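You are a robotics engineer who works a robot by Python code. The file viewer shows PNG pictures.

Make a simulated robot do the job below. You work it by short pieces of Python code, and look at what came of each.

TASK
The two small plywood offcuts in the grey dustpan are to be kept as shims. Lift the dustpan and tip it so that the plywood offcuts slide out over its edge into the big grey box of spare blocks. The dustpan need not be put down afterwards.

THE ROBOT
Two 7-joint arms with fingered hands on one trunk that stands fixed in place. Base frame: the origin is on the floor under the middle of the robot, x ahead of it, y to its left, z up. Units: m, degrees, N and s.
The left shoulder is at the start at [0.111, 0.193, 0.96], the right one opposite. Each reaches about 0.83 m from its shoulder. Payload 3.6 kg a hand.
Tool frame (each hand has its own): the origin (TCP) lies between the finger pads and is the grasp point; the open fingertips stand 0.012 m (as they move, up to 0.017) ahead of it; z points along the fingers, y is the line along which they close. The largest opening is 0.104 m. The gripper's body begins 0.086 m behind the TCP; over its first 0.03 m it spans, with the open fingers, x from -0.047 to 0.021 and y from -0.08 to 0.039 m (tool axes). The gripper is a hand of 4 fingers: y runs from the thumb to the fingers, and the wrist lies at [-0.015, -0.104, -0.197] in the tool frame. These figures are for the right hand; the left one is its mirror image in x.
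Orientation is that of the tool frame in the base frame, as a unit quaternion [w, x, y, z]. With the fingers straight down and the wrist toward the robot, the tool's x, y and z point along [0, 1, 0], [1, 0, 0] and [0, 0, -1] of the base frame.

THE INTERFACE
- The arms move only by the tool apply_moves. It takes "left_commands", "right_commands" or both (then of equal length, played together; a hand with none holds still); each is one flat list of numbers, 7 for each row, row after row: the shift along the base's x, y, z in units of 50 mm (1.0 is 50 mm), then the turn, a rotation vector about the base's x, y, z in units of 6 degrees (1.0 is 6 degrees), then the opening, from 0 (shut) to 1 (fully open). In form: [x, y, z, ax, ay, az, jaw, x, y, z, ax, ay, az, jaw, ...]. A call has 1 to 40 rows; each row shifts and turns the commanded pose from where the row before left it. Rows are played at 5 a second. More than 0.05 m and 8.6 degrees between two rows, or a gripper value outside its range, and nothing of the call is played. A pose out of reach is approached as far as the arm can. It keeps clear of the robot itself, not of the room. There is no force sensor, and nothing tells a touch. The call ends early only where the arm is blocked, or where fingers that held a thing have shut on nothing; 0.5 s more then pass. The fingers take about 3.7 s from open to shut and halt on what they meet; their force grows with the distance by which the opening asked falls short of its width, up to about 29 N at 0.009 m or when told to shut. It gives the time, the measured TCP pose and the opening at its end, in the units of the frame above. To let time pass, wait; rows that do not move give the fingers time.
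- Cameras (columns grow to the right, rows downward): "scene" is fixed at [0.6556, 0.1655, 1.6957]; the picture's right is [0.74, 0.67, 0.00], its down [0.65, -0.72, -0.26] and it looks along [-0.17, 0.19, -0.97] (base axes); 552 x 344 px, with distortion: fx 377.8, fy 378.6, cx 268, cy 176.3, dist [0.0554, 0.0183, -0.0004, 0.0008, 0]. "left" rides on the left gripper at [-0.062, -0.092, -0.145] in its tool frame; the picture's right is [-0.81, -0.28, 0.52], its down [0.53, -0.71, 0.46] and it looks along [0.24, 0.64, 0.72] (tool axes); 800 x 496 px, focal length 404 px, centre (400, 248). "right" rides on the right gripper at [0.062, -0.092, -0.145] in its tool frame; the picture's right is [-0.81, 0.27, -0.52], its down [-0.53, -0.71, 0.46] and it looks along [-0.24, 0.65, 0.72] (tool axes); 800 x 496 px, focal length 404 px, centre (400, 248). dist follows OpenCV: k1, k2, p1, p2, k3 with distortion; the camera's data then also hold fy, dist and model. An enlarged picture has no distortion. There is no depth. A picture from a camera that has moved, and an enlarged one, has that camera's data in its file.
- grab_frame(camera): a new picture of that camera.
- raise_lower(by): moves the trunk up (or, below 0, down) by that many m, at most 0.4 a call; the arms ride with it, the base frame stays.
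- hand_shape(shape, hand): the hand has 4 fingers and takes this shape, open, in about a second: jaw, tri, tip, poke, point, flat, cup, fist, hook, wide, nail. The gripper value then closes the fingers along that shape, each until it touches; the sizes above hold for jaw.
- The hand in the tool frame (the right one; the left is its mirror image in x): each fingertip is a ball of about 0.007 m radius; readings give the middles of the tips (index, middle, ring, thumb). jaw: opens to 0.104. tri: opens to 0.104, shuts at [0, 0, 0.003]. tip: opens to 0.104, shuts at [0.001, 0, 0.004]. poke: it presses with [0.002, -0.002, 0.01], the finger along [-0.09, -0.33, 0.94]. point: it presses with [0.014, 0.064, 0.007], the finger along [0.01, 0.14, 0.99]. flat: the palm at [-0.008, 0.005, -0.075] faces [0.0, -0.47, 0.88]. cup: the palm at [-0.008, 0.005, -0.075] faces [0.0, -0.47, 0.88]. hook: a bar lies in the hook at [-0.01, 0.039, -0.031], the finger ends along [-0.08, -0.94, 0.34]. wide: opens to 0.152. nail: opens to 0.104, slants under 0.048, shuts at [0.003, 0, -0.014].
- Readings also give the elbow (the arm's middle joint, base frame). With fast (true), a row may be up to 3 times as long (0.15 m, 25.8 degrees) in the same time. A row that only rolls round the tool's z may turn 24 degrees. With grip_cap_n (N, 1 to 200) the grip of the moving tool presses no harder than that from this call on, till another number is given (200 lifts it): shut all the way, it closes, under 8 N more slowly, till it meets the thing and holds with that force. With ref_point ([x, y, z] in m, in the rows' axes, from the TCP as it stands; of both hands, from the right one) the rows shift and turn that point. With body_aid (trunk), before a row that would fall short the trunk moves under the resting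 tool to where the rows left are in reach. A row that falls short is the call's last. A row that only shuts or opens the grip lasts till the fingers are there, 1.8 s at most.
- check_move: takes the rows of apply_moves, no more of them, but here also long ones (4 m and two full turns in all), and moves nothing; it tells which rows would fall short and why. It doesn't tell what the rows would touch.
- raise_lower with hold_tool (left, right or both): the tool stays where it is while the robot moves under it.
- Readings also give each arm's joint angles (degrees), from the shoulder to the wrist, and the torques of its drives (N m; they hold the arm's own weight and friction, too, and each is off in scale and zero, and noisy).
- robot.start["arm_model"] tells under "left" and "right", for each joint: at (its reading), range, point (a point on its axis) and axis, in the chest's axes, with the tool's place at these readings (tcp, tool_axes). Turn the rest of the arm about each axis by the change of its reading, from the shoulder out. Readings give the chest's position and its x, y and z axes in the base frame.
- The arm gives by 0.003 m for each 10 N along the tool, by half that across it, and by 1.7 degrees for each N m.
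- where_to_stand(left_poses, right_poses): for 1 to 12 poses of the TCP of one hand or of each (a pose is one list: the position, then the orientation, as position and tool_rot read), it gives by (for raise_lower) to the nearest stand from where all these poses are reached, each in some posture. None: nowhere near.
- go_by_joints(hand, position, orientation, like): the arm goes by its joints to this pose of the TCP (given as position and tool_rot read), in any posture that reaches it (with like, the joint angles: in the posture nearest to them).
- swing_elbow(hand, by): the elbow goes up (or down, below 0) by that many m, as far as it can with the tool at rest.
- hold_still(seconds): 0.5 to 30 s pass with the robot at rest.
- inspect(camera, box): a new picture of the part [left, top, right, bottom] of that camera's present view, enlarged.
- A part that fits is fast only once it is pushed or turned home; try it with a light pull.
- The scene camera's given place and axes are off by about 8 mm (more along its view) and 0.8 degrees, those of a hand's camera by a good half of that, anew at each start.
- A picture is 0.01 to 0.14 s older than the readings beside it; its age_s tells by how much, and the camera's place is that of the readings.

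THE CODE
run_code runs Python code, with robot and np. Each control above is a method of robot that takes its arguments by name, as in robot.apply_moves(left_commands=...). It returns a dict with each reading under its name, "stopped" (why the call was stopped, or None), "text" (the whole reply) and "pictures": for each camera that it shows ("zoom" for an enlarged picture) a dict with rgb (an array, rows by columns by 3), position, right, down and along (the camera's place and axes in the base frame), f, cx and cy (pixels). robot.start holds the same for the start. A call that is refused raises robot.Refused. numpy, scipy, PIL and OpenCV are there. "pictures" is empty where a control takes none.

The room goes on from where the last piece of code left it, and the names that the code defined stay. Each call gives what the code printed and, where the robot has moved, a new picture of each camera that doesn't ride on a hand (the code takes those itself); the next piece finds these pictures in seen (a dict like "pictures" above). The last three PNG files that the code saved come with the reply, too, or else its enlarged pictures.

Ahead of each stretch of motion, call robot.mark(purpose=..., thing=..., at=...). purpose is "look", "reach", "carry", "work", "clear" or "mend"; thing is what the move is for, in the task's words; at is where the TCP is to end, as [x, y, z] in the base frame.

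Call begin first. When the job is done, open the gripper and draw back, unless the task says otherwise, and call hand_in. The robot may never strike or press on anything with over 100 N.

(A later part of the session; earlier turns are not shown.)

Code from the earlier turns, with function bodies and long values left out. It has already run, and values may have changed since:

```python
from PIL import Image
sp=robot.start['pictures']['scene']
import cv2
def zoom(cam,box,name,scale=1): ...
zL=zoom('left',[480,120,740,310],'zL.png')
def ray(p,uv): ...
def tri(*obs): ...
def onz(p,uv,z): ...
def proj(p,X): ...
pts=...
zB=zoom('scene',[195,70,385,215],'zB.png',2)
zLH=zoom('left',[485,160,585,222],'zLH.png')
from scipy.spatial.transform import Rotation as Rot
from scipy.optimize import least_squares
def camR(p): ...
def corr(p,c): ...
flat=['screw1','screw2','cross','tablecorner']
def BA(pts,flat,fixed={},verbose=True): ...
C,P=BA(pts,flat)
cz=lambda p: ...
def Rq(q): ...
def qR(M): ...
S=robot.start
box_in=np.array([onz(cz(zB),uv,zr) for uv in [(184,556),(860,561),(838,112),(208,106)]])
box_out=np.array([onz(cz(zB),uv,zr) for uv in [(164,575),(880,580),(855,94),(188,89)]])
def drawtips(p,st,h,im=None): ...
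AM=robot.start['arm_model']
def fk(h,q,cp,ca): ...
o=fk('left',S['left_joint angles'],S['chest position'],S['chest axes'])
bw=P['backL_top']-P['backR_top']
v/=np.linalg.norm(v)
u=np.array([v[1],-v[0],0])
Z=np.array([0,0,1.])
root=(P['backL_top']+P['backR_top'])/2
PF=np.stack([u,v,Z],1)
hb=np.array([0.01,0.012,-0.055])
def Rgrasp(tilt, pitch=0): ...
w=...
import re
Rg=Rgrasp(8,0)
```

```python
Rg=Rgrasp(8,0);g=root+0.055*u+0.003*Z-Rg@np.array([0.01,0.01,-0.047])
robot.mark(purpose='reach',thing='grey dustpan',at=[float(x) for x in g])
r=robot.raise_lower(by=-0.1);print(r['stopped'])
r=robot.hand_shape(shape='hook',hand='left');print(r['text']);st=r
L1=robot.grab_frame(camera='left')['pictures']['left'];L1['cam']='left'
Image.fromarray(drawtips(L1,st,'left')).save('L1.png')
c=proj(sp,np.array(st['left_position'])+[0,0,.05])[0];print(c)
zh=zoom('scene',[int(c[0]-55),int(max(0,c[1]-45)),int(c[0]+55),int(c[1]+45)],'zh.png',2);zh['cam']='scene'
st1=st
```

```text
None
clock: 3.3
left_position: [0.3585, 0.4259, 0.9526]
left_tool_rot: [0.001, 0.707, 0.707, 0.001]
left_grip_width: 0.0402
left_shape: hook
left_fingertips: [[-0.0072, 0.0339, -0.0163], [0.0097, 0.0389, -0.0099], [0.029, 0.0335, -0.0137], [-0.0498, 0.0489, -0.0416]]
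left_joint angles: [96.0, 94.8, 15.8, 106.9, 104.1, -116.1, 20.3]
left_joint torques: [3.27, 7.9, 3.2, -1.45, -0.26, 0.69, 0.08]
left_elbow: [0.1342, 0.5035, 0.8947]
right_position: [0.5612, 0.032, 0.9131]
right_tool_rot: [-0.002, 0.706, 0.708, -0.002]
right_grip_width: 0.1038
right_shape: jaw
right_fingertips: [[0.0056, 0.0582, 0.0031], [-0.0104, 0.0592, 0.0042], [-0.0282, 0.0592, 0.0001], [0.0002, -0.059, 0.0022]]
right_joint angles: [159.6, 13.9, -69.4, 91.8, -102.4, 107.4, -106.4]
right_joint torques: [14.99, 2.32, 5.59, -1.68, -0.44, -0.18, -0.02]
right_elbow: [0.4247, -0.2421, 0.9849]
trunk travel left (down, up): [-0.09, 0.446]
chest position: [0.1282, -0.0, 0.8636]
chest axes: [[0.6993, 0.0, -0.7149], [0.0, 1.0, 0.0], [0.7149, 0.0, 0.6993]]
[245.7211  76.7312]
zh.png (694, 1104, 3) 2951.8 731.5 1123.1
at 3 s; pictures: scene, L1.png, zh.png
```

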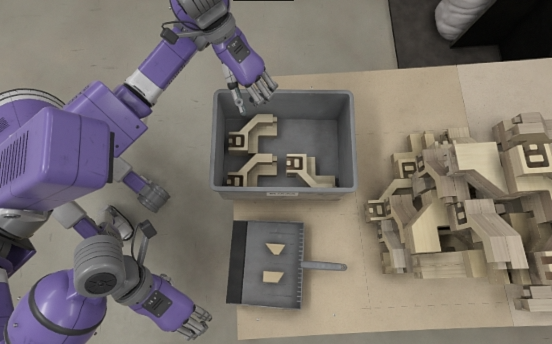

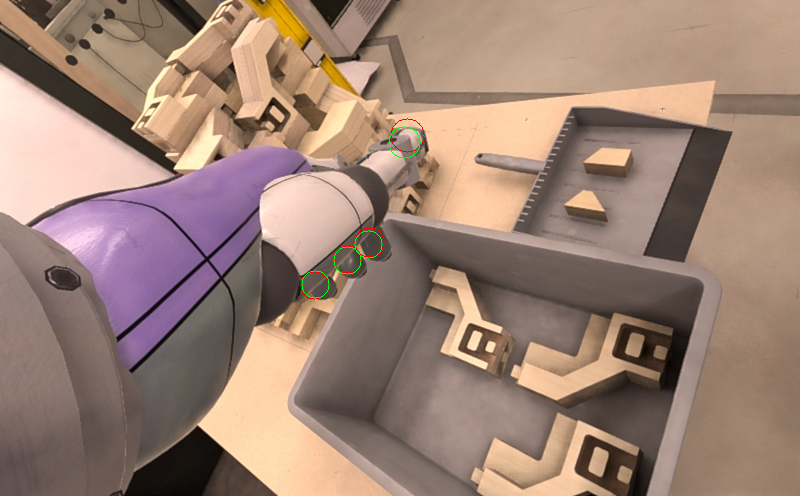

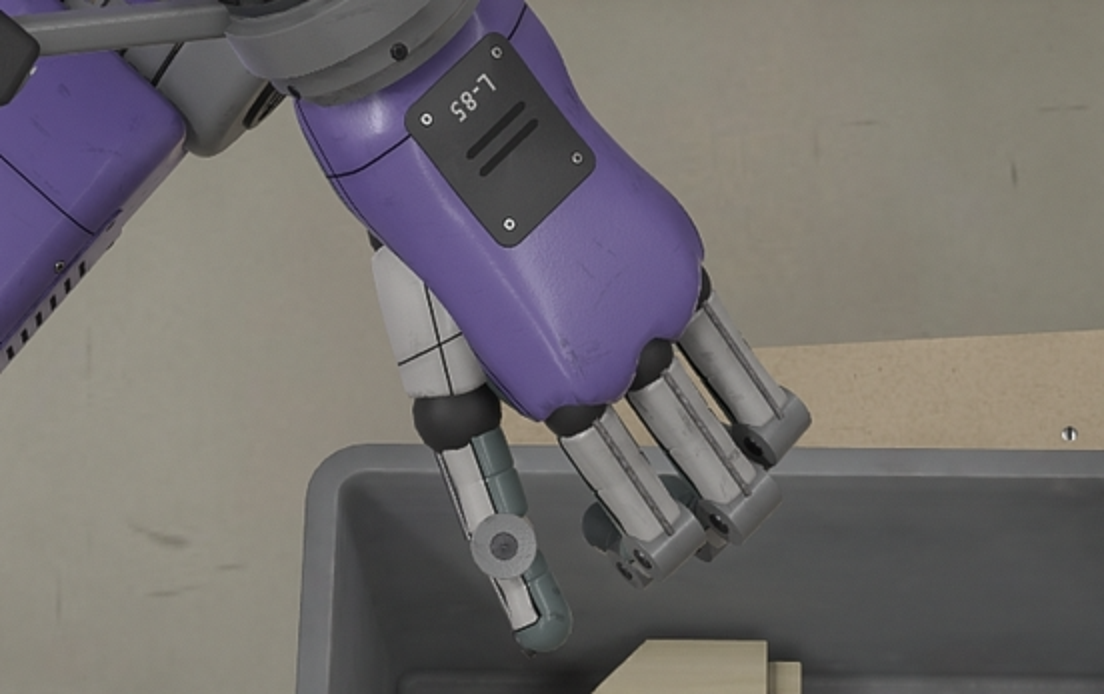

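```python
from scipy.spatial.transform import Slerp
def cur(st): return np.array(st['left_position']),Rq(st['left_tool_rot'])
def rows_from(poses,p0,R0,jaws):
    out=[]
    if np.isscalar(jaws): jaws=[jaws]*len(poses)
    for (p,Rm),j in zip(poses,jaws):
        out+=list((p-p0)/.05)+list(np.degrees(Rot.from_matrix(Rm@R0.T).as_rotvec())/6)+[j]
        p0,R0=p,Rm
    return [float(x) for x in out]
def ease(n):
    t=np.arange(1,n+1)/n;return t*t*(3-2*t)
def bez(cp,t):
    cp=[np.array(c,float) for c in cp]
    while len(cp)>1: cp=[a*(1-t)+b*t for a,b in zip(cp[:-1],cp[1:])]
    return cp[0]
def slerp(R0,R1,t): return Rot.from_rotvec(t*Rot.from_matrix(R1@R0.T).as_rotvec()).as_matrix()@R0
def rowmax(rows):
    a=np.array(rows).reshape(-1,7);return len(a),np.linalg.norm(a[:,:3],axis=1).max()*.05,np.linalg.norm(a[:,3:6],axis=1).max()*6
Rg=Rgrasp(12,0)
hc=root+0.04*u+0.002*Z
g=hc-Rg@np.array([0.011,0.012,-0.05]);print(g,g+Rg@[0.015,-.104,-.197])
pre=g+0.11*Z-0.012*v
p0,R0=cur(st)
poses=[(bez([p0,pre+[-0.03,0.01,0.2],pre],t),slerp(R0,Rg,min(1,t*1.1))) for t in ease(18)]
rows=rows_from(poses,p0,R0,1.0);print(rowmax(rows))
print(robot.check_move(left_commands=rows)['text'])
print(robot.check_move(left_commands=rows_from(poses+[(g,Rg),(g+0.22*Z,Rg)],p0,R0,1.0))['text'])
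for p,Rm in poses[::2]: print((p-root)@PF+[0,0,root[2]])
```

```text
[0.7122 0.299  0.539 ] [0.6864 0.356  0.7534]
(18, np.float64(0.044587524925839596), np.float64(4.845740251260226))
every row is in reach
left fingertips at the last pose, as now bent (base frame): [[0.735, 0.256, 0.657], [0.752, 0.264, 0.651], [0.763, 0.279, 0.656], [0.716, 0.214, 0.68]]
every row is in reach
left fingertips at the last pose, as now bent (base frame): [[0.728, 0.265, 0.767], [0.744, 0.274, 0.761], [0.756, 0.288, 0.766], [0.709, 0.223, 0.79]]
[-0.1671  0.3353  0.9507]
[-0.1443  0.2972  0.9367]
[-0.1075  0.2359  0.9101]
[-0.0666  0.1676  0.8721]
[-0.0295  0.106   0.8249]
[-0.0013  0.0593  0.7726]
[0.0166 0.03   0.7211]
[0.0255 0.0156 0.6781]
[0.0287 0.0106 0.6526]
at 3 s; pictures: scene
```

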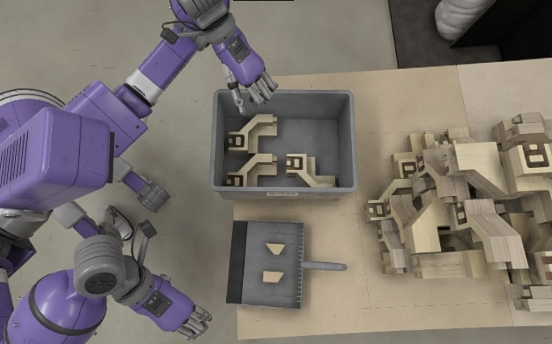

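```python
pre=g+0.15*Z-0.012*v
poses=[(bez([p0,pre+[-0.03,0.01,0.17],pre],t),slerp(R0,Rg,t)) for t in ease(16)]
rows=rows_from(poses,p0,R0,1.0);print(rowmax(rows))
robot.mark(purpose='reach',thing='grey dustpan',at=[float(x) for x in g])
st=robot.apply_moves(left_commands=rows);print(st['text']);st2=st
def grab(cam):
    p=robot.grab_frame(camera=cam)['pictures'][cam];p['cam']=cam;return p
def zoomat(cam,X,half,name,scale=1):
    p=grab(cam);c=proj(p,X)[0];H,W=p['rgb'].shape[:2]
    b=[max(0,c[0]-half),max(0,c[1]-half*H/W),min(W,c[0]+half),min(H,c[1]+half*H/W)]
    z=zoom(cam,[int(x) for x in b],name,scale);z['cam']=cam;return z
L2=grab('left');Image.fromarray(L2['rgb']).save('L2.png')
R2=zoomat('right',hc+0.08*Z,220,'R2.png')
o=fk('left',st['left_joint angles'],st['chest position'],st['chest axes']);print(o[0],(o[2]-root)@PF+[0,0,root[2]],o[3]@PF,sep='\n')
```

```text
(16, np.float64(0.04891314564386995), np.float64(4.950431029046108))
clock: 7.1
left_position: [0.7197, 0.2908, 0.6878]
left_tool_rot: [-0.103, 0.939, 0.326, -0.036]
left_grip_width: 0.0402
left_shape: hook
left_fingertips: [[-0.0072, 0.0339, -0.0163], [0.0104, 0.0367, -0.0113], [0.0283, 0.0312, -0.0163], [-0.0492, 0.0482, -0.0413]]
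left_joint angles: [-29.4, 144.5, 63.5, 45.8, 129.4, -69.5, -48.9]
left_joint torques: [17.71, 1.81, 4.58, -2.51, 0.5, 0.22, 0.03]
left_elbow: [0.4043, 0.352, 0.9083]
right_position: [0.5613, 0.0317, 0.9129]
right_tool_rot: [-0.002, 0.707, 0.707, -0.002]
right_grip_width: 0.1038
right_shape: jaw
right_fingertips: [[0.0056, 0.0582, 0.0031], [-0.0104, 0.0592, 0.0042], [-0.0282, 0.0592, 0.0001], [0.0002, -0.059, 0.0022]]
right_joint angles: [159.0, 14.1, -69.7, 92.2, -102.6, 107.1, -106.1]
right_joint torques: [14.72, 1.98, 5.79, -1.98, -0.47, -0.19, 0.02]
right_elbow: [0.423, -0.2415, 0.9867]
left joints allow a turn about the tool's z of: [0.0, -100.0]
trunk travel left (down, up): [-0.09, 0.446]
chest position: [0.1276, 0.0001, 0.8683]
chest axes: [[0.7013, 0.0001, -0.7128], [0.0, 1.0, 0.0001], [0.7128, -0.0001, 0.7013]]
R2.png (496, 800, 3) 744.5 737.5 457.3
[0.7189 0.2896 0.6889]
[[-0.5271  0.2383  0.8541]
 [-0.485   0.2917  0.8541]
 [-0.3936  0.2889  0.874 ]
 [-0.1793  0.2545  0.9118]
 [-0.0945  0.2082  0.9164]
 [ 0.0437  0.0701  0.9039]
 [ 0.0437  0.0473  0.8539]]
[[-0.6189 -0.7855 -0.0001]
 [ 0.2051 -0.1614 -0.9653]
 [-0.9766  0.0302 -0.2126]
 [ 0.2119  0.2956 -0.9315]
 [-0.7057  0.7056  0.0633]
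 [-0.6569 -0.6853  0.3145]
 [ 0.0015  0.416   0.9093]]
at 7 s; pictures: scene, L2.png, R2.png
```

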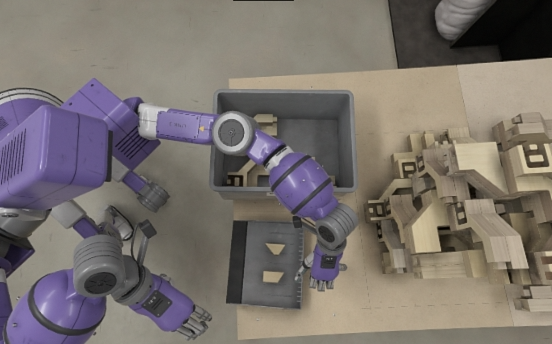

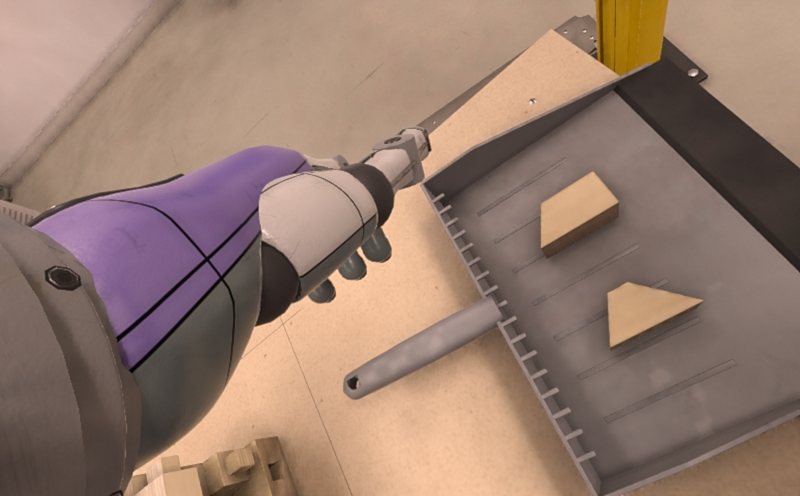

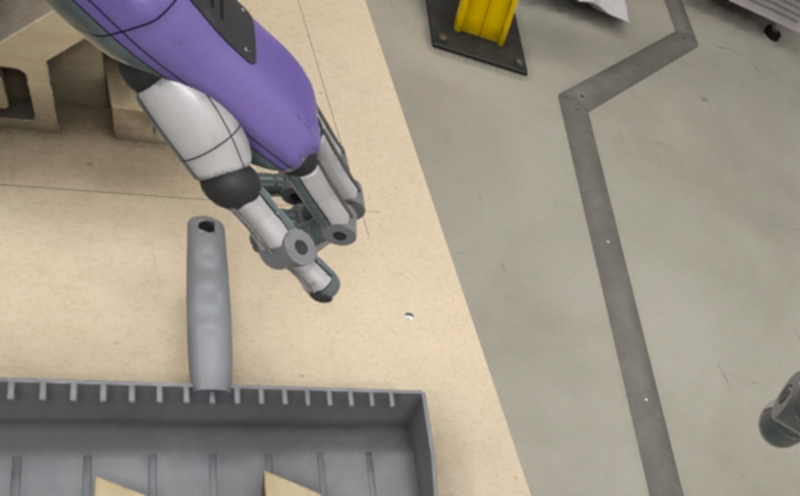

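```python
rng=np.array(AM['left']['range'])
def ik(pos,Rm,q0,st,fix=None,elb=None):
    def res(q):
        o=fk('left',q,st['chest position'],st['chest axes'])
        r=list((o[0]-pos)*1000)+list(Rot.from_matrix(o[1]@Rm.T).as_rotvec()*300)+list((q-q0)*1e-3)
        if fix is not None:r.append((q[fix[0]]-fix[1]))
        if elb is not None:r.append((o[2][3][2]-elb)*100)
        return r
    s=least_squares(res,q0);return s.x,np.abs(s.fun[:6]).max()
rimpts=np.concatenate([np.linspace(box_out[i-1],box_out[i],60) for i in range(4)]+[np.linspace(box_in[i-1],box_in[i],60) for i in range(4)])
def clear(q,st):
    ps=fk('left',q,st['chest position'],st['chest axes'])[2]
    out=[]
    for a,b in ((1,3),(3,4),(4,5)):
        seg=np.linspace(ps[a],ps[b],30);out.append(np.linalg.norm(seg[:,None]-rimpts[None],axis=2).min())
    return np.array(out),ps[3]
q0=np.array(st['left_joint angles'])
for e in (0.78,0.80,0.82,0.84,0.86,0.88):
    q,err=ik(g,Rg,q0,st,elb=e);print(e,q.round(1),round(err,2),*clear(q,st))
print(robot.check_move(left_commands=rows_from([(g,Rg)],*cur(st),1.0))['text'])
zL2=zoom('left',[320,230,560,420],'zL2.png');zL2['cam']='left'
zR2=zoomat('right',np.array(st['left_position'])+[0.01,-.02,0.04],75,'zR2.png')
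zS2=zoomat('scene',np.array(st['left_position'])+[0.01,-.02,0.04],46,'zS2.png',2)
```

```text
0.78 [-62.9 143.4 111.4  44.5  91.5 -69.6 -50.1] 0.0 [0.0809 0.0571 0.0462] [0.3979 0.357  0.78  ]
0.8 [-56.9 142.3  95.   44.5 104.3 -64.3 -50.9] 0.0 [0.0971 0.0735 0.0579] [0.4005 0.3607 0.8   ]
0.82 [-50.7 142.5  78.6  44.5 117.8 -59.4 -53. ] 0.0 [0.1127 0.0892 0.0689] [0.4045 0.3598 0.82  ]
0.84 [-44.6 144.3  61.7  44.5 133.1 -54.8 -56.9] 0.0 [0.1278 0.1048 0.0794] [0.4099 0.3539 0.84  ]
0.86 [-38.9 148.   43.1  44.5 152.2 -50.9 -63.4] 0.0 [0.1422 0.121  0.0899] [0.4174 0.3413 0.86  ]
0.88 [-33.9 155.3  18.7  44.5 181.6 -48.8 -75.2] 0.0 [0.1561 0.1389 0.1012] [0.4291 0.3145 0.88  ]
every row is in reach
left fingertips at the last pose, as now bent (base frame): [[0.728, 0.264, 0.549], [0.744, 0.273, 0.543], [0.755, 0.288, 0.55], [0.708, 0.223, 0.572]]
zL2.png (496, 800, 3) 1054.1 295.6 47.0
zR2.png (496, 800, 3) 2153.6 1829.3 1024.0
zS2.png (694, 1104, 3) 4556.6 -47.1 -709.5
at 7 s; pictures: scene, zL2.png, zR2.png, zS2.png
```

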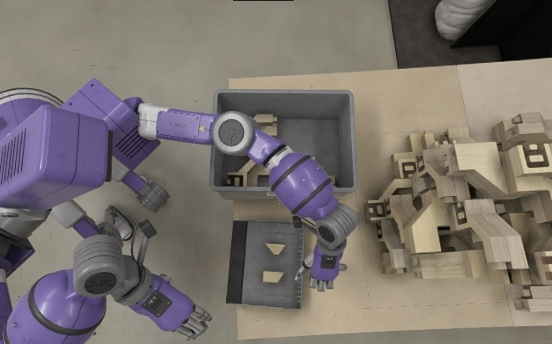

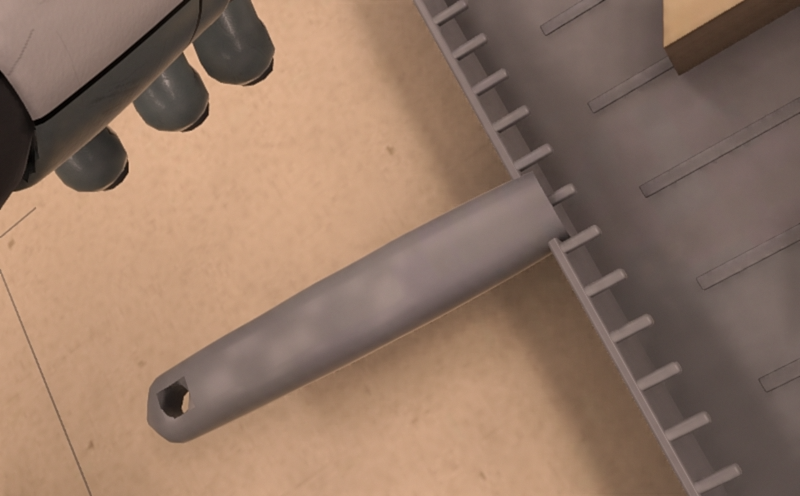

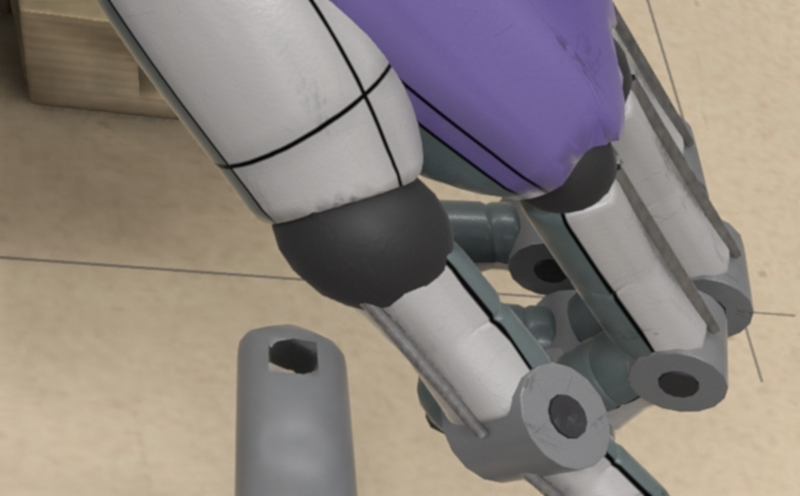

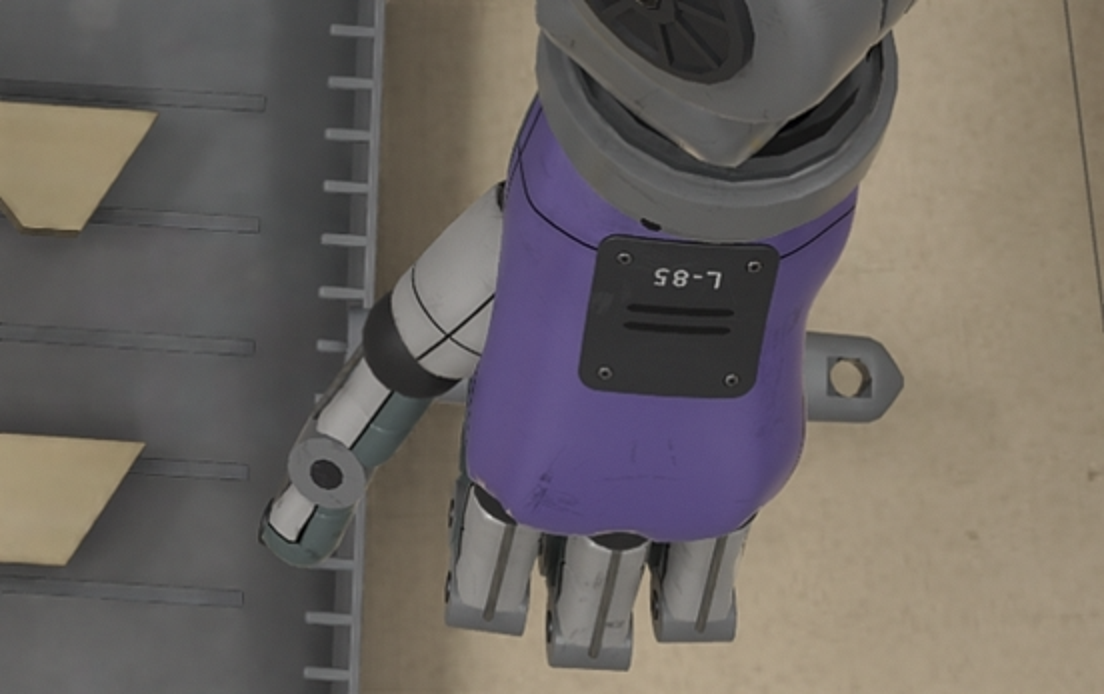

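```python
for k,ob in {'hole':[(zL2,(173,397)),(R2,(207,226)),(zS2,(848,379))],'screw2':[(L2,(532,101))],'screw1':[(R2,(409,316))],'cross':[(L2,(283,323)),(R2,(362,211))],
 'backR_top':[(L2,(421,184)),(R2,(425,391))],'A1':[(zL2,(664,49)),(R2,(266,471)),(zS2,(145,444))],'A2':[(L2,(618,201))],'A3':[(L2,(594,171))],'A4':[(L2,(541,203))],
 'B1':[(L2,(610,348)),(zS2,(158,114)),(R2,(96,478))],'B2':[(L2,(704,300))],'tablecorner':[(L2,(553,29))],'rubR':[(L2,(614,89))]}.items(): pts[k]=pts[k]+ob
pts['thIP']=[(zR2,(567,416)),(zS2,(326,475))]
p_,R_=cur(st2);T=np.array(st2['left_fingertips'])@R_.T+p_
fixed={'i':(T[0],[(zL2,(235,47))],5),'m':(T[1],[(zL2,(172,95))],5),'r':(T[2],[(zL2,(92,156))],5),'t':(T[3],[(zS2,(298,532)),(R2,(324,286))],4)}
C,P=BA(pts,flat,fixed)
for k in fixed:
    for p,uv in fixed[k][1]: print(k,uv,proj(cz(p),fixed[k][0]))
bw=P['backL_top']-P['backR_top'];v2=np.array([bw[0],bw[1],0]);v2/=np.linalg.norm(v2);print(v,v2)
root2=(P['backL_top']+P['backR_top'])/2;print('root shift',(root2-root)@PF,'hole',(P['hole']-root)@PF)
def totool(p,st):
    p_,R_=cur(st);q=dict(cz(p));q['position']=R_.T@(q['position']-p_)
    for k in ('right','down','along'):q[k]=R_.T@q[k]
    return q
a,b,c_=totool(zR2,st2),totool(zS2,st2),totool(zh,st1)
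for n,ob in {'thMCP':[(a,(363,225)),(b,(417,338)),(c_,(457,410))],'thIP':[(a,(567,416)),(b,(326,475)),(c_,(504,546))],'iPIP':[(a,(678,384)),(b,(447,600)),(c_,(643,558))],'iMCP':[(a,(565,165)),(c_,(575,410))],'mPIP':[(b,(549,640)),(c_,(717,523))]}.items():
    print(n,*tri(*ob))
print('ball r',88/a['f']*((tri((a,(363,225)),(b,(417,338)))[0]-a['position'])@a['along']))
```

```text
rms 0.4686941584510232 2.039522835685593
scene [ 0.007  -0.0017 -0.0033] [0.2083 0.0391 0.3809]
left [-0.0014  0.0003 -0.0099] [ 0.1517  0.0848 -0.2781]
right [-0.0031 -0.0006  0.0072] [0.3763 0.251  0.0588]
hole [0.7955 0.334  0.5961]
screw1 [0.8668 0.2225 0.5373]
screw2 [0.712  0.0671 0.5373]
cross [0.9321 0.3056 0.5375]
backR_top [0.7824 0.1695 0.5829]
backL_top [0.6319 0.36   0.5823]
lipR [0.6132 0.0374 0.5362]
rubR [0.648  0.0666 0.5416]
A1 [0.6829 0.2133 0.5672]
A2 [0.6362 0.1764 0.5691]
A3 [0.6537 0.1536 0.5698]
A4 [0.6865 0.1797 0.5693]
B1 [0.6334 0.2747 0.5676]
B2 [0.587  0.2381 0.5686]
hroot_top [0.7031 0.2606 0.5911]
tablecorner [ 0.7047 -0.0091  0.5377]
blk1_pad [0.499  0.4801 0.5973]
blk1_pad2 [0.4803 0.4633 0.5987]
blk2_pad [0.4029 0.3164 0.5982]
blk2_pad2 [0.385  0.3002 0.5993]
blk3_pad [0.3176 0.4137 0.5988]
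blk3_pad2 [0.2991 0.3973 0.5983]
blk2_c [0.4241 0.4517 0.6015]
blk3_c [0.387  0.5164 0.5662]
thIP [0.7107 0.2265 0.7422]
i (235, 47) [[233.9216  46.7164]]
m (172, 95) [[173.4916  95.4895]]
r (92, 156) [[ 91.4791 153.0072]]
t (298, 532) [[303.3733 531.2815]]
t (324, 286) [[322.6486 286.6531]]
[-0.6189  0.7855  0.    ] [-0.6201  0.7846  0.    ]
root shift [ 0.0039 -0.0016 -0.0008] hole [ 0.116  -0.0019  0.0127]
thMCP [-0.0288  0.0026 -0.0718] [0.0006 0.0023 0.002 ]
thIP [-0.0449  0.0331 -0.0602] [0.0003 0.0019 0.0018]
iPIP [-0.0185  0.0579 -0.0473] [0.0012 0.0013 0.0007]
iMCP [-0.0099  0.0292 -0.0796] [0.0002 0.0002]
mPIP [ 0.0021  0.0657 -0.0477] [0.0001 0.0001]
ball r 0.01316111484451679
at 7 s; pictures: none, as the robot has not moved
```

```python
root=root2.copy()
zr=0.714
box_in=np.array([onz(cz(zB),uv,zr) for uv in [(184,556),(860,561),(838,112),(208,106)]])
box_out=np.array([onz(cz(zB),uv,zr) for uv in [(164,575),(880,580),(855,94),(188,89)]])
rimpts=np.concatenate([np.linspace(box_out[i-1],box_out[i],60) for i in range(4)]+[np.linspace(box_in[i-1],box_in[i],60) for i in range(4)])
print('vertical edge',proj(cz(zL),[P['backL_top'],P['backL_top']-0.03*Z]))
hc=root+0.025*u+0.001*Z
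g=hc-Rg@np.array([0.0,0.012,-0.05]);print(g)
p0,R0=cur(st)
pre2=g+0.045*Z-0.016*v
poses=[(p0+(pre2-p0)*t,slerp(R0,Rg,t)) for t in ease(7)]
st=robot.apply_moves(left_commands=rows_from(poses,p0,R0,1.0));st3=st
def show(st):
    print(st['stopped'],st['clock'],'pos',(np.array(st['left_position'])-root)@PF,st['left_position'],'w',st['left_grip_width'],'\nq',st['left_joint angles'],'\ntq',st['left_joint torques'],'\ntips',st['left_fingertips'],'\nclear',*clear(st['left_joint angles'],st),st['chest position'])
show(st);print('err',(cur(st)[0]-pre2)@PF,np.degrees(Rot.from_matrix(cur(st)[1]@Rg.T).as_rotvec())@PF)
L3=grab('left');Image.fromarray(L3['rgb']).save('L3.png')
zR3=zoomat('right',hc+0.02*Z,90,'zR3.png')
zS3=zoomat('scene',hc,50,'zS3.png',2)
```

```text
vertical edge [[188.9358 362.0169]
 [201.4615 381.5044]]
[0.7131 0.2976 0.5372]
None 9.0 pos [ 0.0238  0.0053 -0.0005] [0.7226, 0.2837, 0.5821] w 0.0402 
q [-40.6, 145.1, 64.2, 45.3, 129.6, -59.0, -52.4] 
tq [18.72, -0.25, 4.36, -1.99, 0.31, 0.37, 0.09] 
tips [[-0.0072, 0.0339, -0.0163], [0.0104, 0.0367, -0.0113], [0.0283, 0.0312, -0.0163], [-0.0492, 0.0482, -0.0413]] 
clear [0.1441 0.1331 0.1189] [0.4128 0.3498 0.8599] [0.1277, 0.0002, 0.8682]
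err [-0.0012 -0.0008 -0.0001] [ 0.0232 -0.0399  0.0552]
zR3.png (496, 800, 3) 1788.2 1648.9 562.4
zS3.png (694, 1104, 3) 4192.2 55.7 -608.1
at 9 s; pictures: scene, L3.png, zR3.png, zS3.png
```

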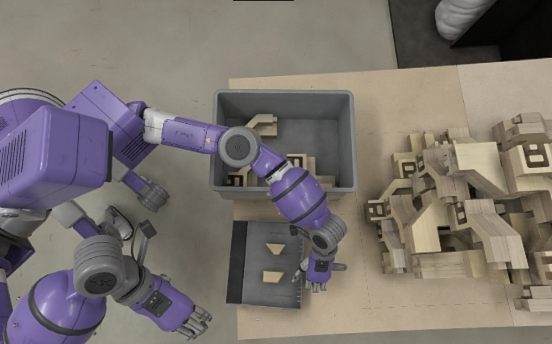

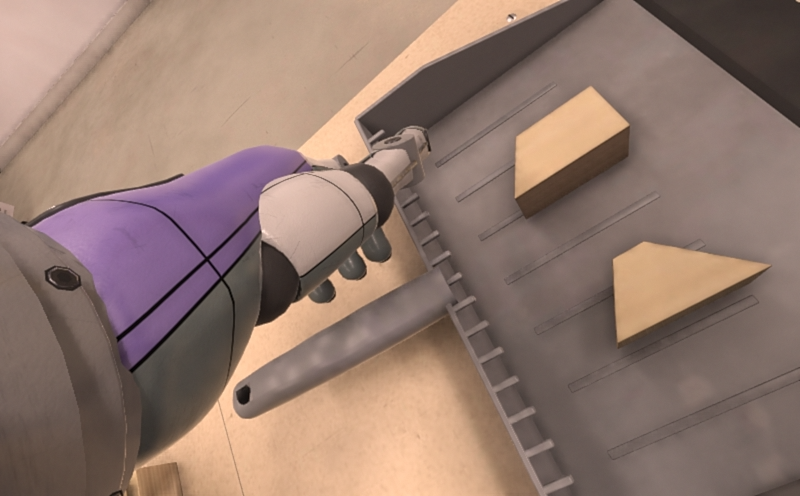

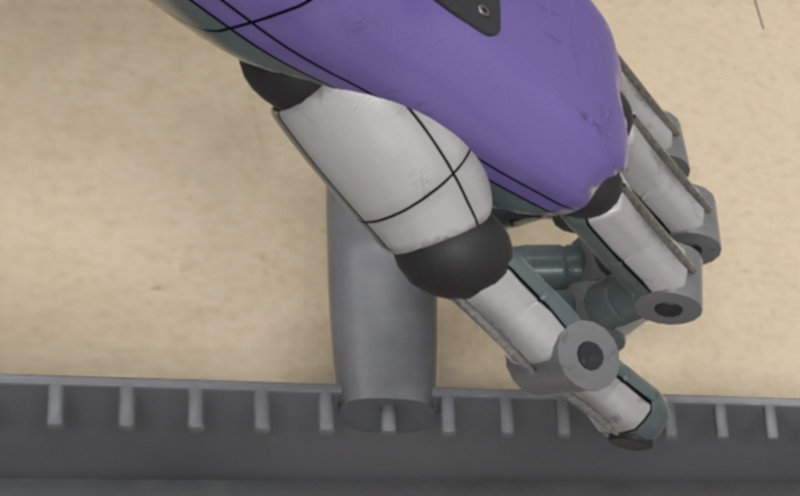

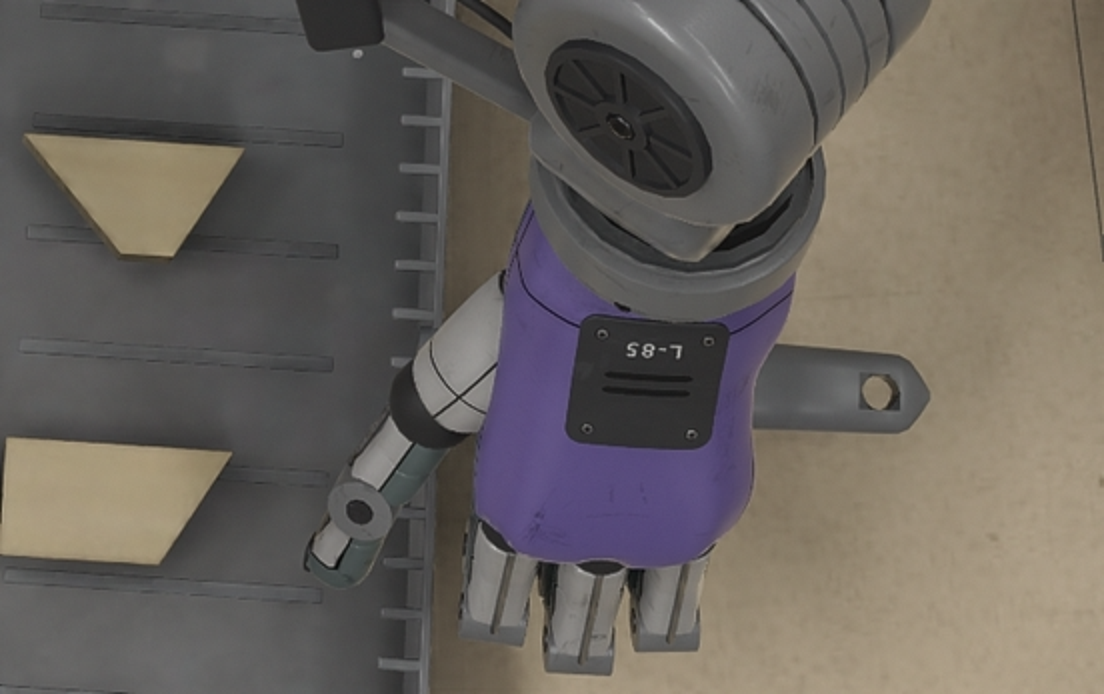

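```python
obs3={'hole':(243,394),'backR_top':(356,118),'A1':(516,199),'A2':(629,124),'A3':(592,86),'A4':(517,137),'B1':(618,343),'B2':(771,266),'screw2':(511,18)}
for k,uv in obs3.items(): print(k,uv,proj(cz(L3),P[k]))
p_,R_=cur(st)
for n,t in {'thMCP':[-0.0288,0.0026,-0.0718],'iPIP':[-0.0185,0.0579,-0.0473],'thIP':[-0.0449,0.0331,-0.0602]}.items():
    X=p_+R_@t;print(n,proj(cz(zR3),X),proj(cz(zS3),X),(X-root)@PF)
print((np.array(st['left_fingertips'])@R_.T+p_-root)@PF)
# handle silhouette: tangent offsets
def tang(p,uv,s):
    o,d=ray(cz(p),uv);n=np.cross(d,u+0.05*Z);n/=np.linalg.norm(n);return (n@PF)[1:],(o-root)@n
for p,uvs in ((zR3,[(329,250),(437,320)]),(L3,[(340,320),(360,362)]),(zS3,[(790,347),(790,430)]),(zLH,[(420,242),(420,347)])):
    print([tang(p,uv,0) for uv in uvs])
```

```text
hole (243, 394) [[240.7642 392.3882]]
backR_top (356, 118) [[353.8931 117.947 ]]
A1 (516, 199) [[514.0996 197.3061]]
A2 (629, 124) [[628.5115 122.1317]]
A3 (592, 86) [[591.31    82.9114]]
A4 (517, 137) [[515.6774 135.1322]]
B1 (618, 343) [[616.5823 340.4946]]
B2 (771, 266) [[770.8635 262.6143]]
screw2 (511, 18) [[511.6506  14.9318]]
thMCP [[457.0087 252.3625]] [[438.4886 404.7255]] [-0.005  -0.0122  0.0692]
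iPIP [[676.6582 314.3849]] [[460.1968 613.8224]] [ 0.0054 -0.0612  0.0337]
thIP [[594.5044 360.1651]] [[362.4593 517.1601]] [-0.0211 -0.0397  0.0514]
[[ 0.0167 -0.0313  0.0084]
 [ 0.0343 -0.0329  0.0029]
 [ 0.0522 -0.0286  0.009 ]
 [-0.0253 -0.0505  0.0298]]
[(array([-1.    , -0.0011]), np.float64(-0.011265215260844083)), (array([-0.999 ,  0.0447]), np.float64(0.010958063803440804))]
[(array([-0.9064,  0.4218]), np.float64(0.009408543799598698)), (array([-0.9506,  0.31  ]), np.float64(-0.012912644289397833))]
[(array([-0.9988, -0.0489]), np.float64(-0.010037713393795639)), (array([-0.9995, -0.0303]), np.float64(0.010821204573288798))]
[(array([-0.8669,  0.4978]), np.float64(0.010184550728443464)), (array([-0.8824,  0.47  ]), np.float64(-0.013009999222694574))]
at 9 s; pictures: none, as the robot has not moved
```

```python
hc=root+0.0255*u-0.001*Z+0.0005*v
gA=hc-Rg@np.array([0.0,0.024,-0.040])
p0,R0=cur(st)
ctrl=p0.copy();ctrl[2]=gA[2]
poses=[(bez([p0,ctrl,gA],t),R0) for t in ease(6)]
st=robot.apply_moves(left_commands=rows_from(poses,p0,R0,[1,1,1,1,0.92,0.8]));st4=st
show(st)
L4=grab('left');Image.fromarray(L4['rgb']).save('L4.png')
zR4=zoomat('right',hc+0.02*Z,90,'zR4.png')
zS4=zoomat('scene',hc,50,'zS4.png',2)
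for k in obs3: print(k,proj(cz(L4),P[k]))
```

```text
None 11.3 pos [ 0.027   0.0313 -0.0336] [0.709, 0.3061, 0.549] w 0.0288 
q [-43.9, 141.9, 64.5, 47.0, 129.6, -56.1, -55.3] 
tq [18.52, 0.16, 5.15, -2.55, 0.57, 0.22, 0.07] 
tips [[-0.0077, 0.0213, -0.0247], [0.0099, 0.022, -0.0203], [0.0284, 0.0174, -0.025], [-0.0455, 0.0513, -0.0421]] 
clear [0.1329 0.115  0.0848] [0.4037 0.3646 0.8442] [0.1278, 0.0002, 0.8682]
zR4.png (496, 800, 3) 1788.2 1648.9 558.0
zS4.png (694, 1104, 3) 4192.2 55.7 -608.1
hole [[174.6586 340.8851]]
backR_top [[308.806   54.6049]]
A1 [[473.4783 125.7614]]
A2 [[596.0153  35.7544]]
A3 [[557.5134  -0.917 ]]
A4 [[476.7885  60.7508]]
B1 [[577.8239 267.181 ]]
B2 [[748.4351 169.9179]]
screw2 [[482.1848 -48.6032]]
at 11 s; pictures: scene, L4.png, zR4.png, zS4.png
```

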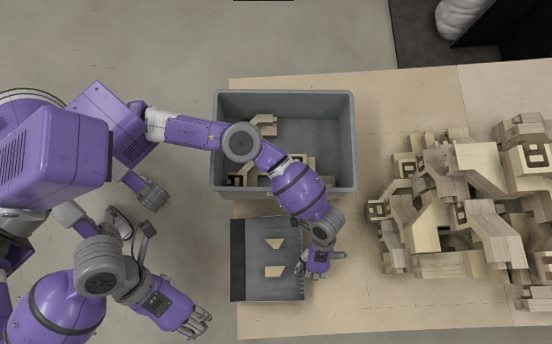

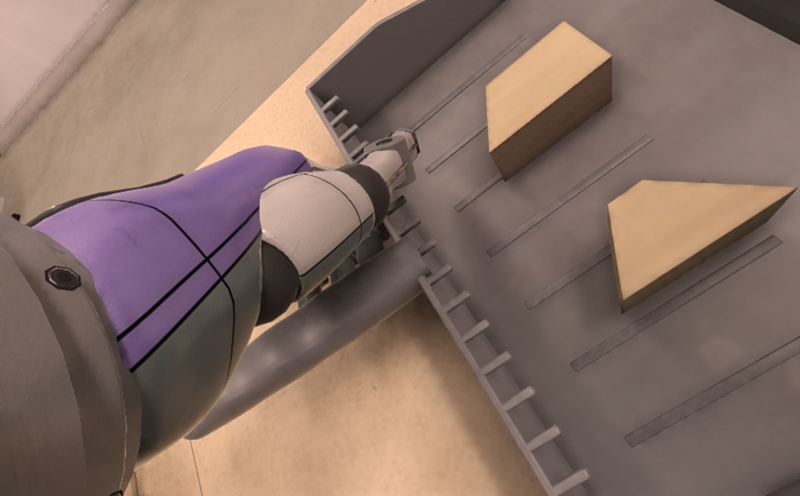

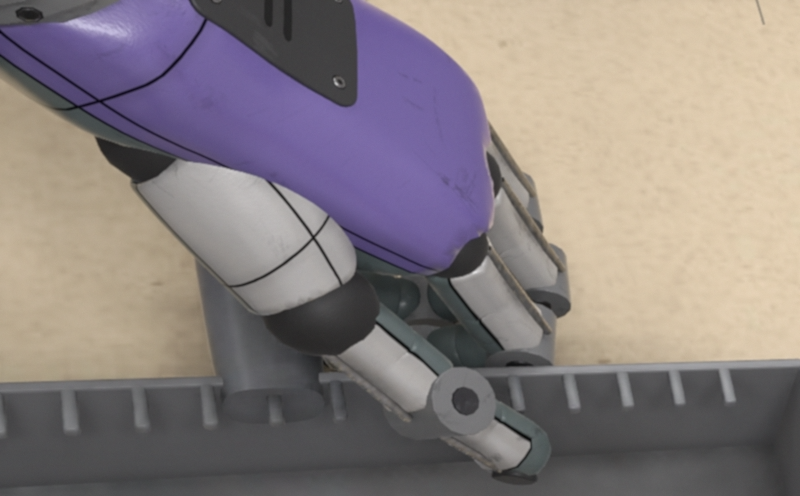

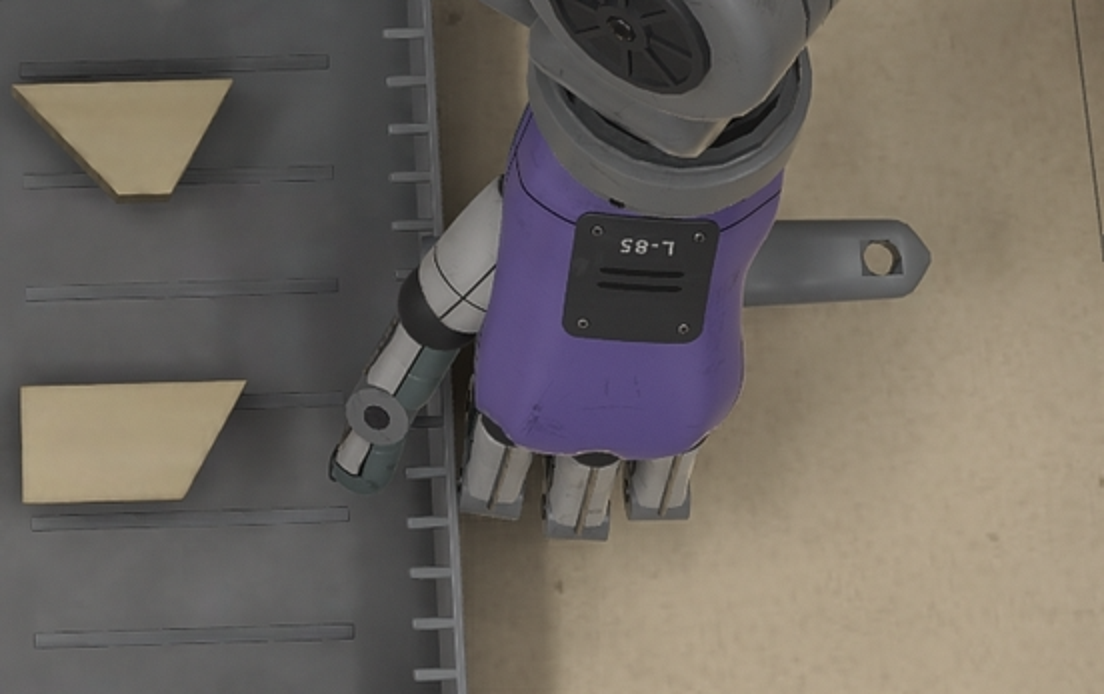

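```python
M={k:(P[k]-root)@PF for k in ('hole','backR_top','backL_top','lipR','rubR','A1','A2','A3','A4','B1','B2')}
M['lipL']=M['lipR']*[1,-1,1];M['rubL']=M['rubR']*[1,-1,1]
def panfit(obs,x0=np.zeros(6)):
    def res(x):
        Rp=PF@Rot.from_rotvec(x[3:]).as_matrix();o=root+PF@x[:3];r=[]
        for p,d in obs:
            for k,uv in d.items(): r+=list((proj(cz(p),o+Rp@M[k])[0]-uv)/max(1.2,p['f']/1000))
        return r
    s=least_squares(res,x0,loss='soft_l1',f_scale=2);x=s.x
    print('pan',x[:3],np.degrees(x[3:]),'rms',np.sqrt(np.mean(s.fun**2)))
    return root+PF@x[:3],PF@Rot.from_rotvec(x[3:]).as_matrix()
panfit([(L3,{k:w for k,w in obs3.items() if k!='screw2'})])
obs4={'backR_top':(306,90),'A1':(490,152),'A2':(612,56),'A3':(565,20),'A4':(486,86),'B1':(622,300),'B2':(797,187)}
panfit([(L4,obs4)])
po,pR=panfit([(L4,obs4),(zS4,{'hole':(881,258),'A1':(247,380),'A2':(22,387),'A3':(23,502),'A4':(185,498),'B1':(233,79),'B2':(12,86)})])
p_,R_=cur(st)
for s in (0,0.02,0.04,0.06,0.1):print(s,R_.T@(po+pR@[s,0,-0.001]-p_))
print('tips in pan',(np.array(st['left_fingertips'])@R_.T+p_-po)@pR)
zL4=zoom('left',[270,140,470,340],'zL4.png');zL4['cam']='left'
zL4b=zoom('left',[285,225,420,315],'zL4b.png');zL4b['cam']='left'
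zR4b=zoomat('right',po-0.02*v,62,'zR4b.png')
```

```text
pan [-0.0002  0.0008 -0.0014] [-0.4488 -0.1726 -0.0441] rms 0.4548840371750476
pan [-0.0011  0.0214  0.0002] [ 0.2584 -0.1908  4.9172] rms 0.6116654866403294
pan [-0.0006  0.0219  0.0017] [ 0.6827 -0.4298  4.9464] rms 0.9454055111375148
0 [-0.0276  0.0021 -0.0355]
0.02 [-0.0077  0.0003 -0.0353]
0.04 [ 0.0122 -0.0014 -0.0351]
0.06 [ 0.0321 -0.0032 -0.0349]
0.1 [ 0.072  -0.0067 -0.0344]
tips in pan [[ 0.0183 -0.0184 -0.0155]
 [ 0.0358 -0.0198 -0.0201]
 [ 0.0546 -0.0178 -0.0147]
 [-0.0222 -0.0478 -0.0041]]
zL4.png (496, 800, 3) 1001.4 474.4 267.8
zL4b.png (496, 800, 3) 2225.3 661.8 126.8
zR4b.png (496, 800, 3) 2601.1 2223.0 521.8
at 11 s; pictures: zL4.png, zL4b.png, zR4b.png
```

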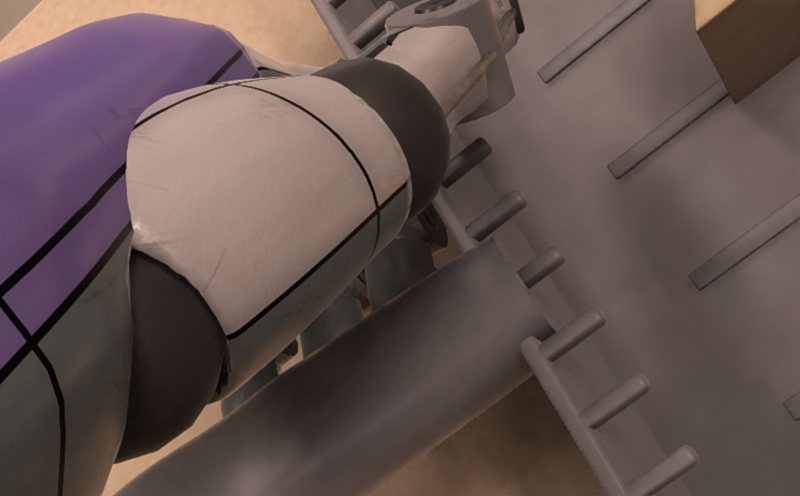

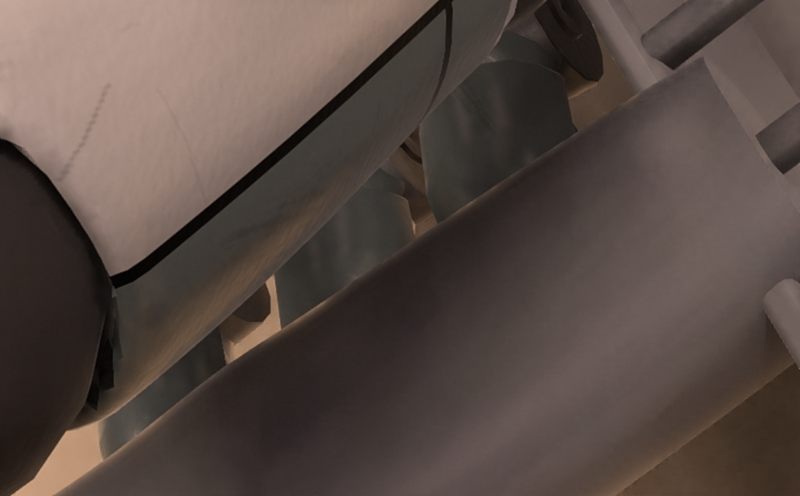

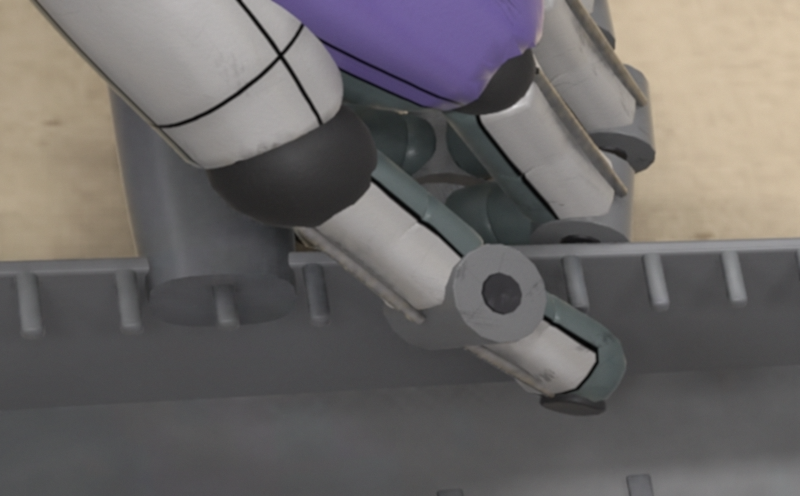

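```python
def onx(p,st,uv,x):
    o,d=ray(totool(p,st),uv);return o+d*(x-o[0])/d[0]
print(onx(zR3,st3,(668,309),-0.0185),onx(zR2,st2,(678,384),-0.0185),onx(zR4b,st4,(581,244),-0.0185))
# knuckle front edges in scene
for p,s_,uvs in ((zS3,st3,[(492,643),(578,674),(668,650)]),(zS4,st4,[(490,518),(577,540),(660,520)])):
    print([onz(totool(p,s_),uv,-0.045)[:2] for uv in uvs])
# handle end face at s=-0.0056
def onplane(p,uv,o_,n):
    o,d=ray(cz(p),uv);return o+d*((o_-o)@n)/(d@n)
for uv in [(148,303),(296,298),(222,270),(225,326)]:
    print((onplane(zR4b,uv,po+pR@[-0.0056,0,0],pR[:,0])-po)@pR)
zS4b=zoomat('scene',po+pR@[0.09,0,0],30,'zS4b.png',1)
zL4c=zoom('left',[150,250,450,470],'zL4c.png');zL4c['cam']='left'
im=zL4c['rgb'].copy()
for dv,dz,col in ((0.011,0,(255,0,0)),(0.011,-0.012,(0,255,0)),(-0.011,0.009,(0,0,255))):
    a=proj(cz(zL4c),[po+pR@[0,dv,dz],po+pR@[0.12,dv,dz]]).astype(int);cv2.line(im,tuple(a[0]),tuple(a[1]),col,1)
Image.fromarray(im).save('zL4c.png')
```

```text
[-0.0185  0.0552 -0.049 ] [-0.0185  0.0567 -0.0471] [-0.0185  0.0519 -0.0439]
[array([-0.01 ,  0.065]), array([0.0117, 0.0712]), array([0.0336, 0.0639])]
[array([-0.0114,  0.0608]), array([0.0113, 0.0649]), array([0.0323, 0.0584])]
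[-0.0056  0.0113 -0.0016]
[-0.0056 -0.0084 -0.0014]
[-0.0056  0.0014  0.0083]
[-0.0056  0.0013 -0.01  ]
zS4b.png (347, 552, 3) 3459.4 -343.3 -533.6
zL4c.png (496, 800, 3) 910.4 625.5 -4.5
at 11 s; pictures: zS4b.png, zL4c.png
```

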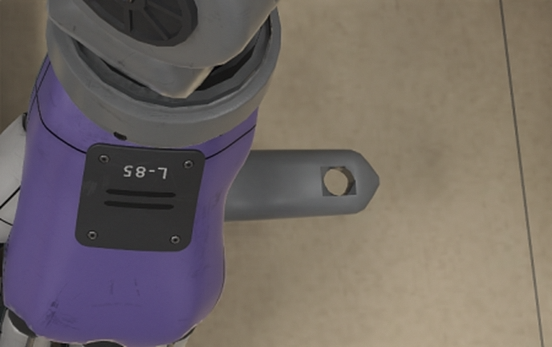

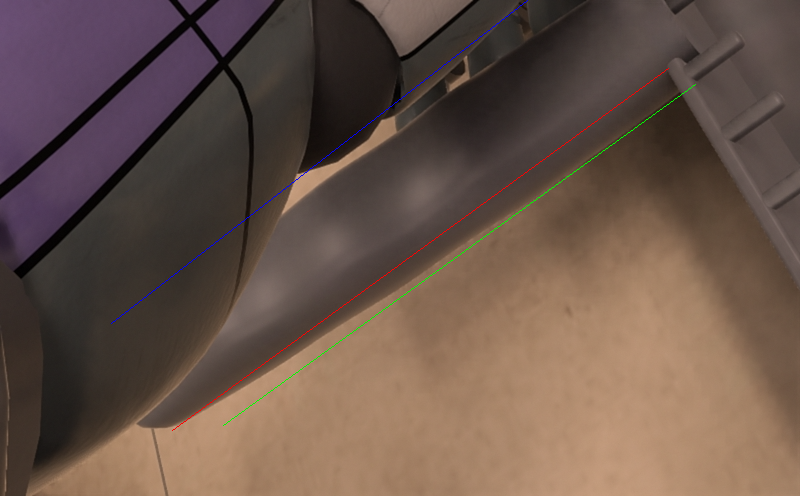

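```python
yaw=Rot.from_rotvec([0,0,np.radians(4.9)]).as_matrix()
u2,v2=yaw@u,yaw@v
po=root+PF@[-0.001,0.0214,0.0]
Rg2=yaw@Rg
p0,R0=cur(st)
gB=po+0.0245*u2-0.003*Z-Rg2@np.array([0,0.027,-0.042]);print((gB-root)@PF)
ctrl=p0.copy();ctrl[2]=gB[2]
poses=[(p0,R0)]+[(bez([p0,ctrl,ctrl+0.3*(gB-ctrl),gB],t),slerp(R0,Rg2,min(1,1.6*t))) for t in ease(6)]
robot.mark(purpose='mend',thing='grey dustpan',at=[float(x) for x in gB])
st=robot.apply_moves(left_commands=rows_from(poses,p0,R0,1.0));st5=st
show(st)
L5=grab('left');Image.fromarray(L5['rgb']).save('L5.png')
zR5=zoomat('right',po+0.02*Z,90,'zR5.png')
zS5=zoomat('scene',hc,50,'zS5.png',2)
for k in obs4: print(k,proj(cz(L5),po+yaw@PF@M[k]))
```

```text
[ 0.0204  0.0585 -0.0385]
None 14.1 pos [ 0.0199  0.0592 -0.0387] [0.6862, 0.3236, 0.5439] w 0.0402 
q [-41.2, 134.8, 61.5, 58.2, 126.5, -50.4, -47.9] 
tq [16.64, 0.64, 5.45, -2.14, 0.39, 0.41, 0.03] 
tips [[-0.007, 0.0327, -0.0166], [0.0096, 0.0367, -0.0094], [0.0278, 0.0313, -0.016], [-0.05, 0.0479, -0.0418]] 
clear [0.1399 0.133  0.0697] [0.3801 0.3961 0.8539] [0.1277, 0.0002, 0.8682]
zR5.png (496, 800, 3) 1794.6 1755.6 476.9
zS5.png (694, 1104, 3) 4192.2 55.7 -608.1
backR_top [[299.0752  46.397 ]]
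A1 [[460.8536 114.021 ]]
A2 [[581.9549  22.6428]]
A3 [[544.3856 -12.5589]]
A4 [[464.5958  49.8121]]
B1 [[562.2516 251.5262]]
B2 [[731.3376 151.6388]]
at 14 s; pictures: scene, L5.png, zR5.png, zS5.png
```

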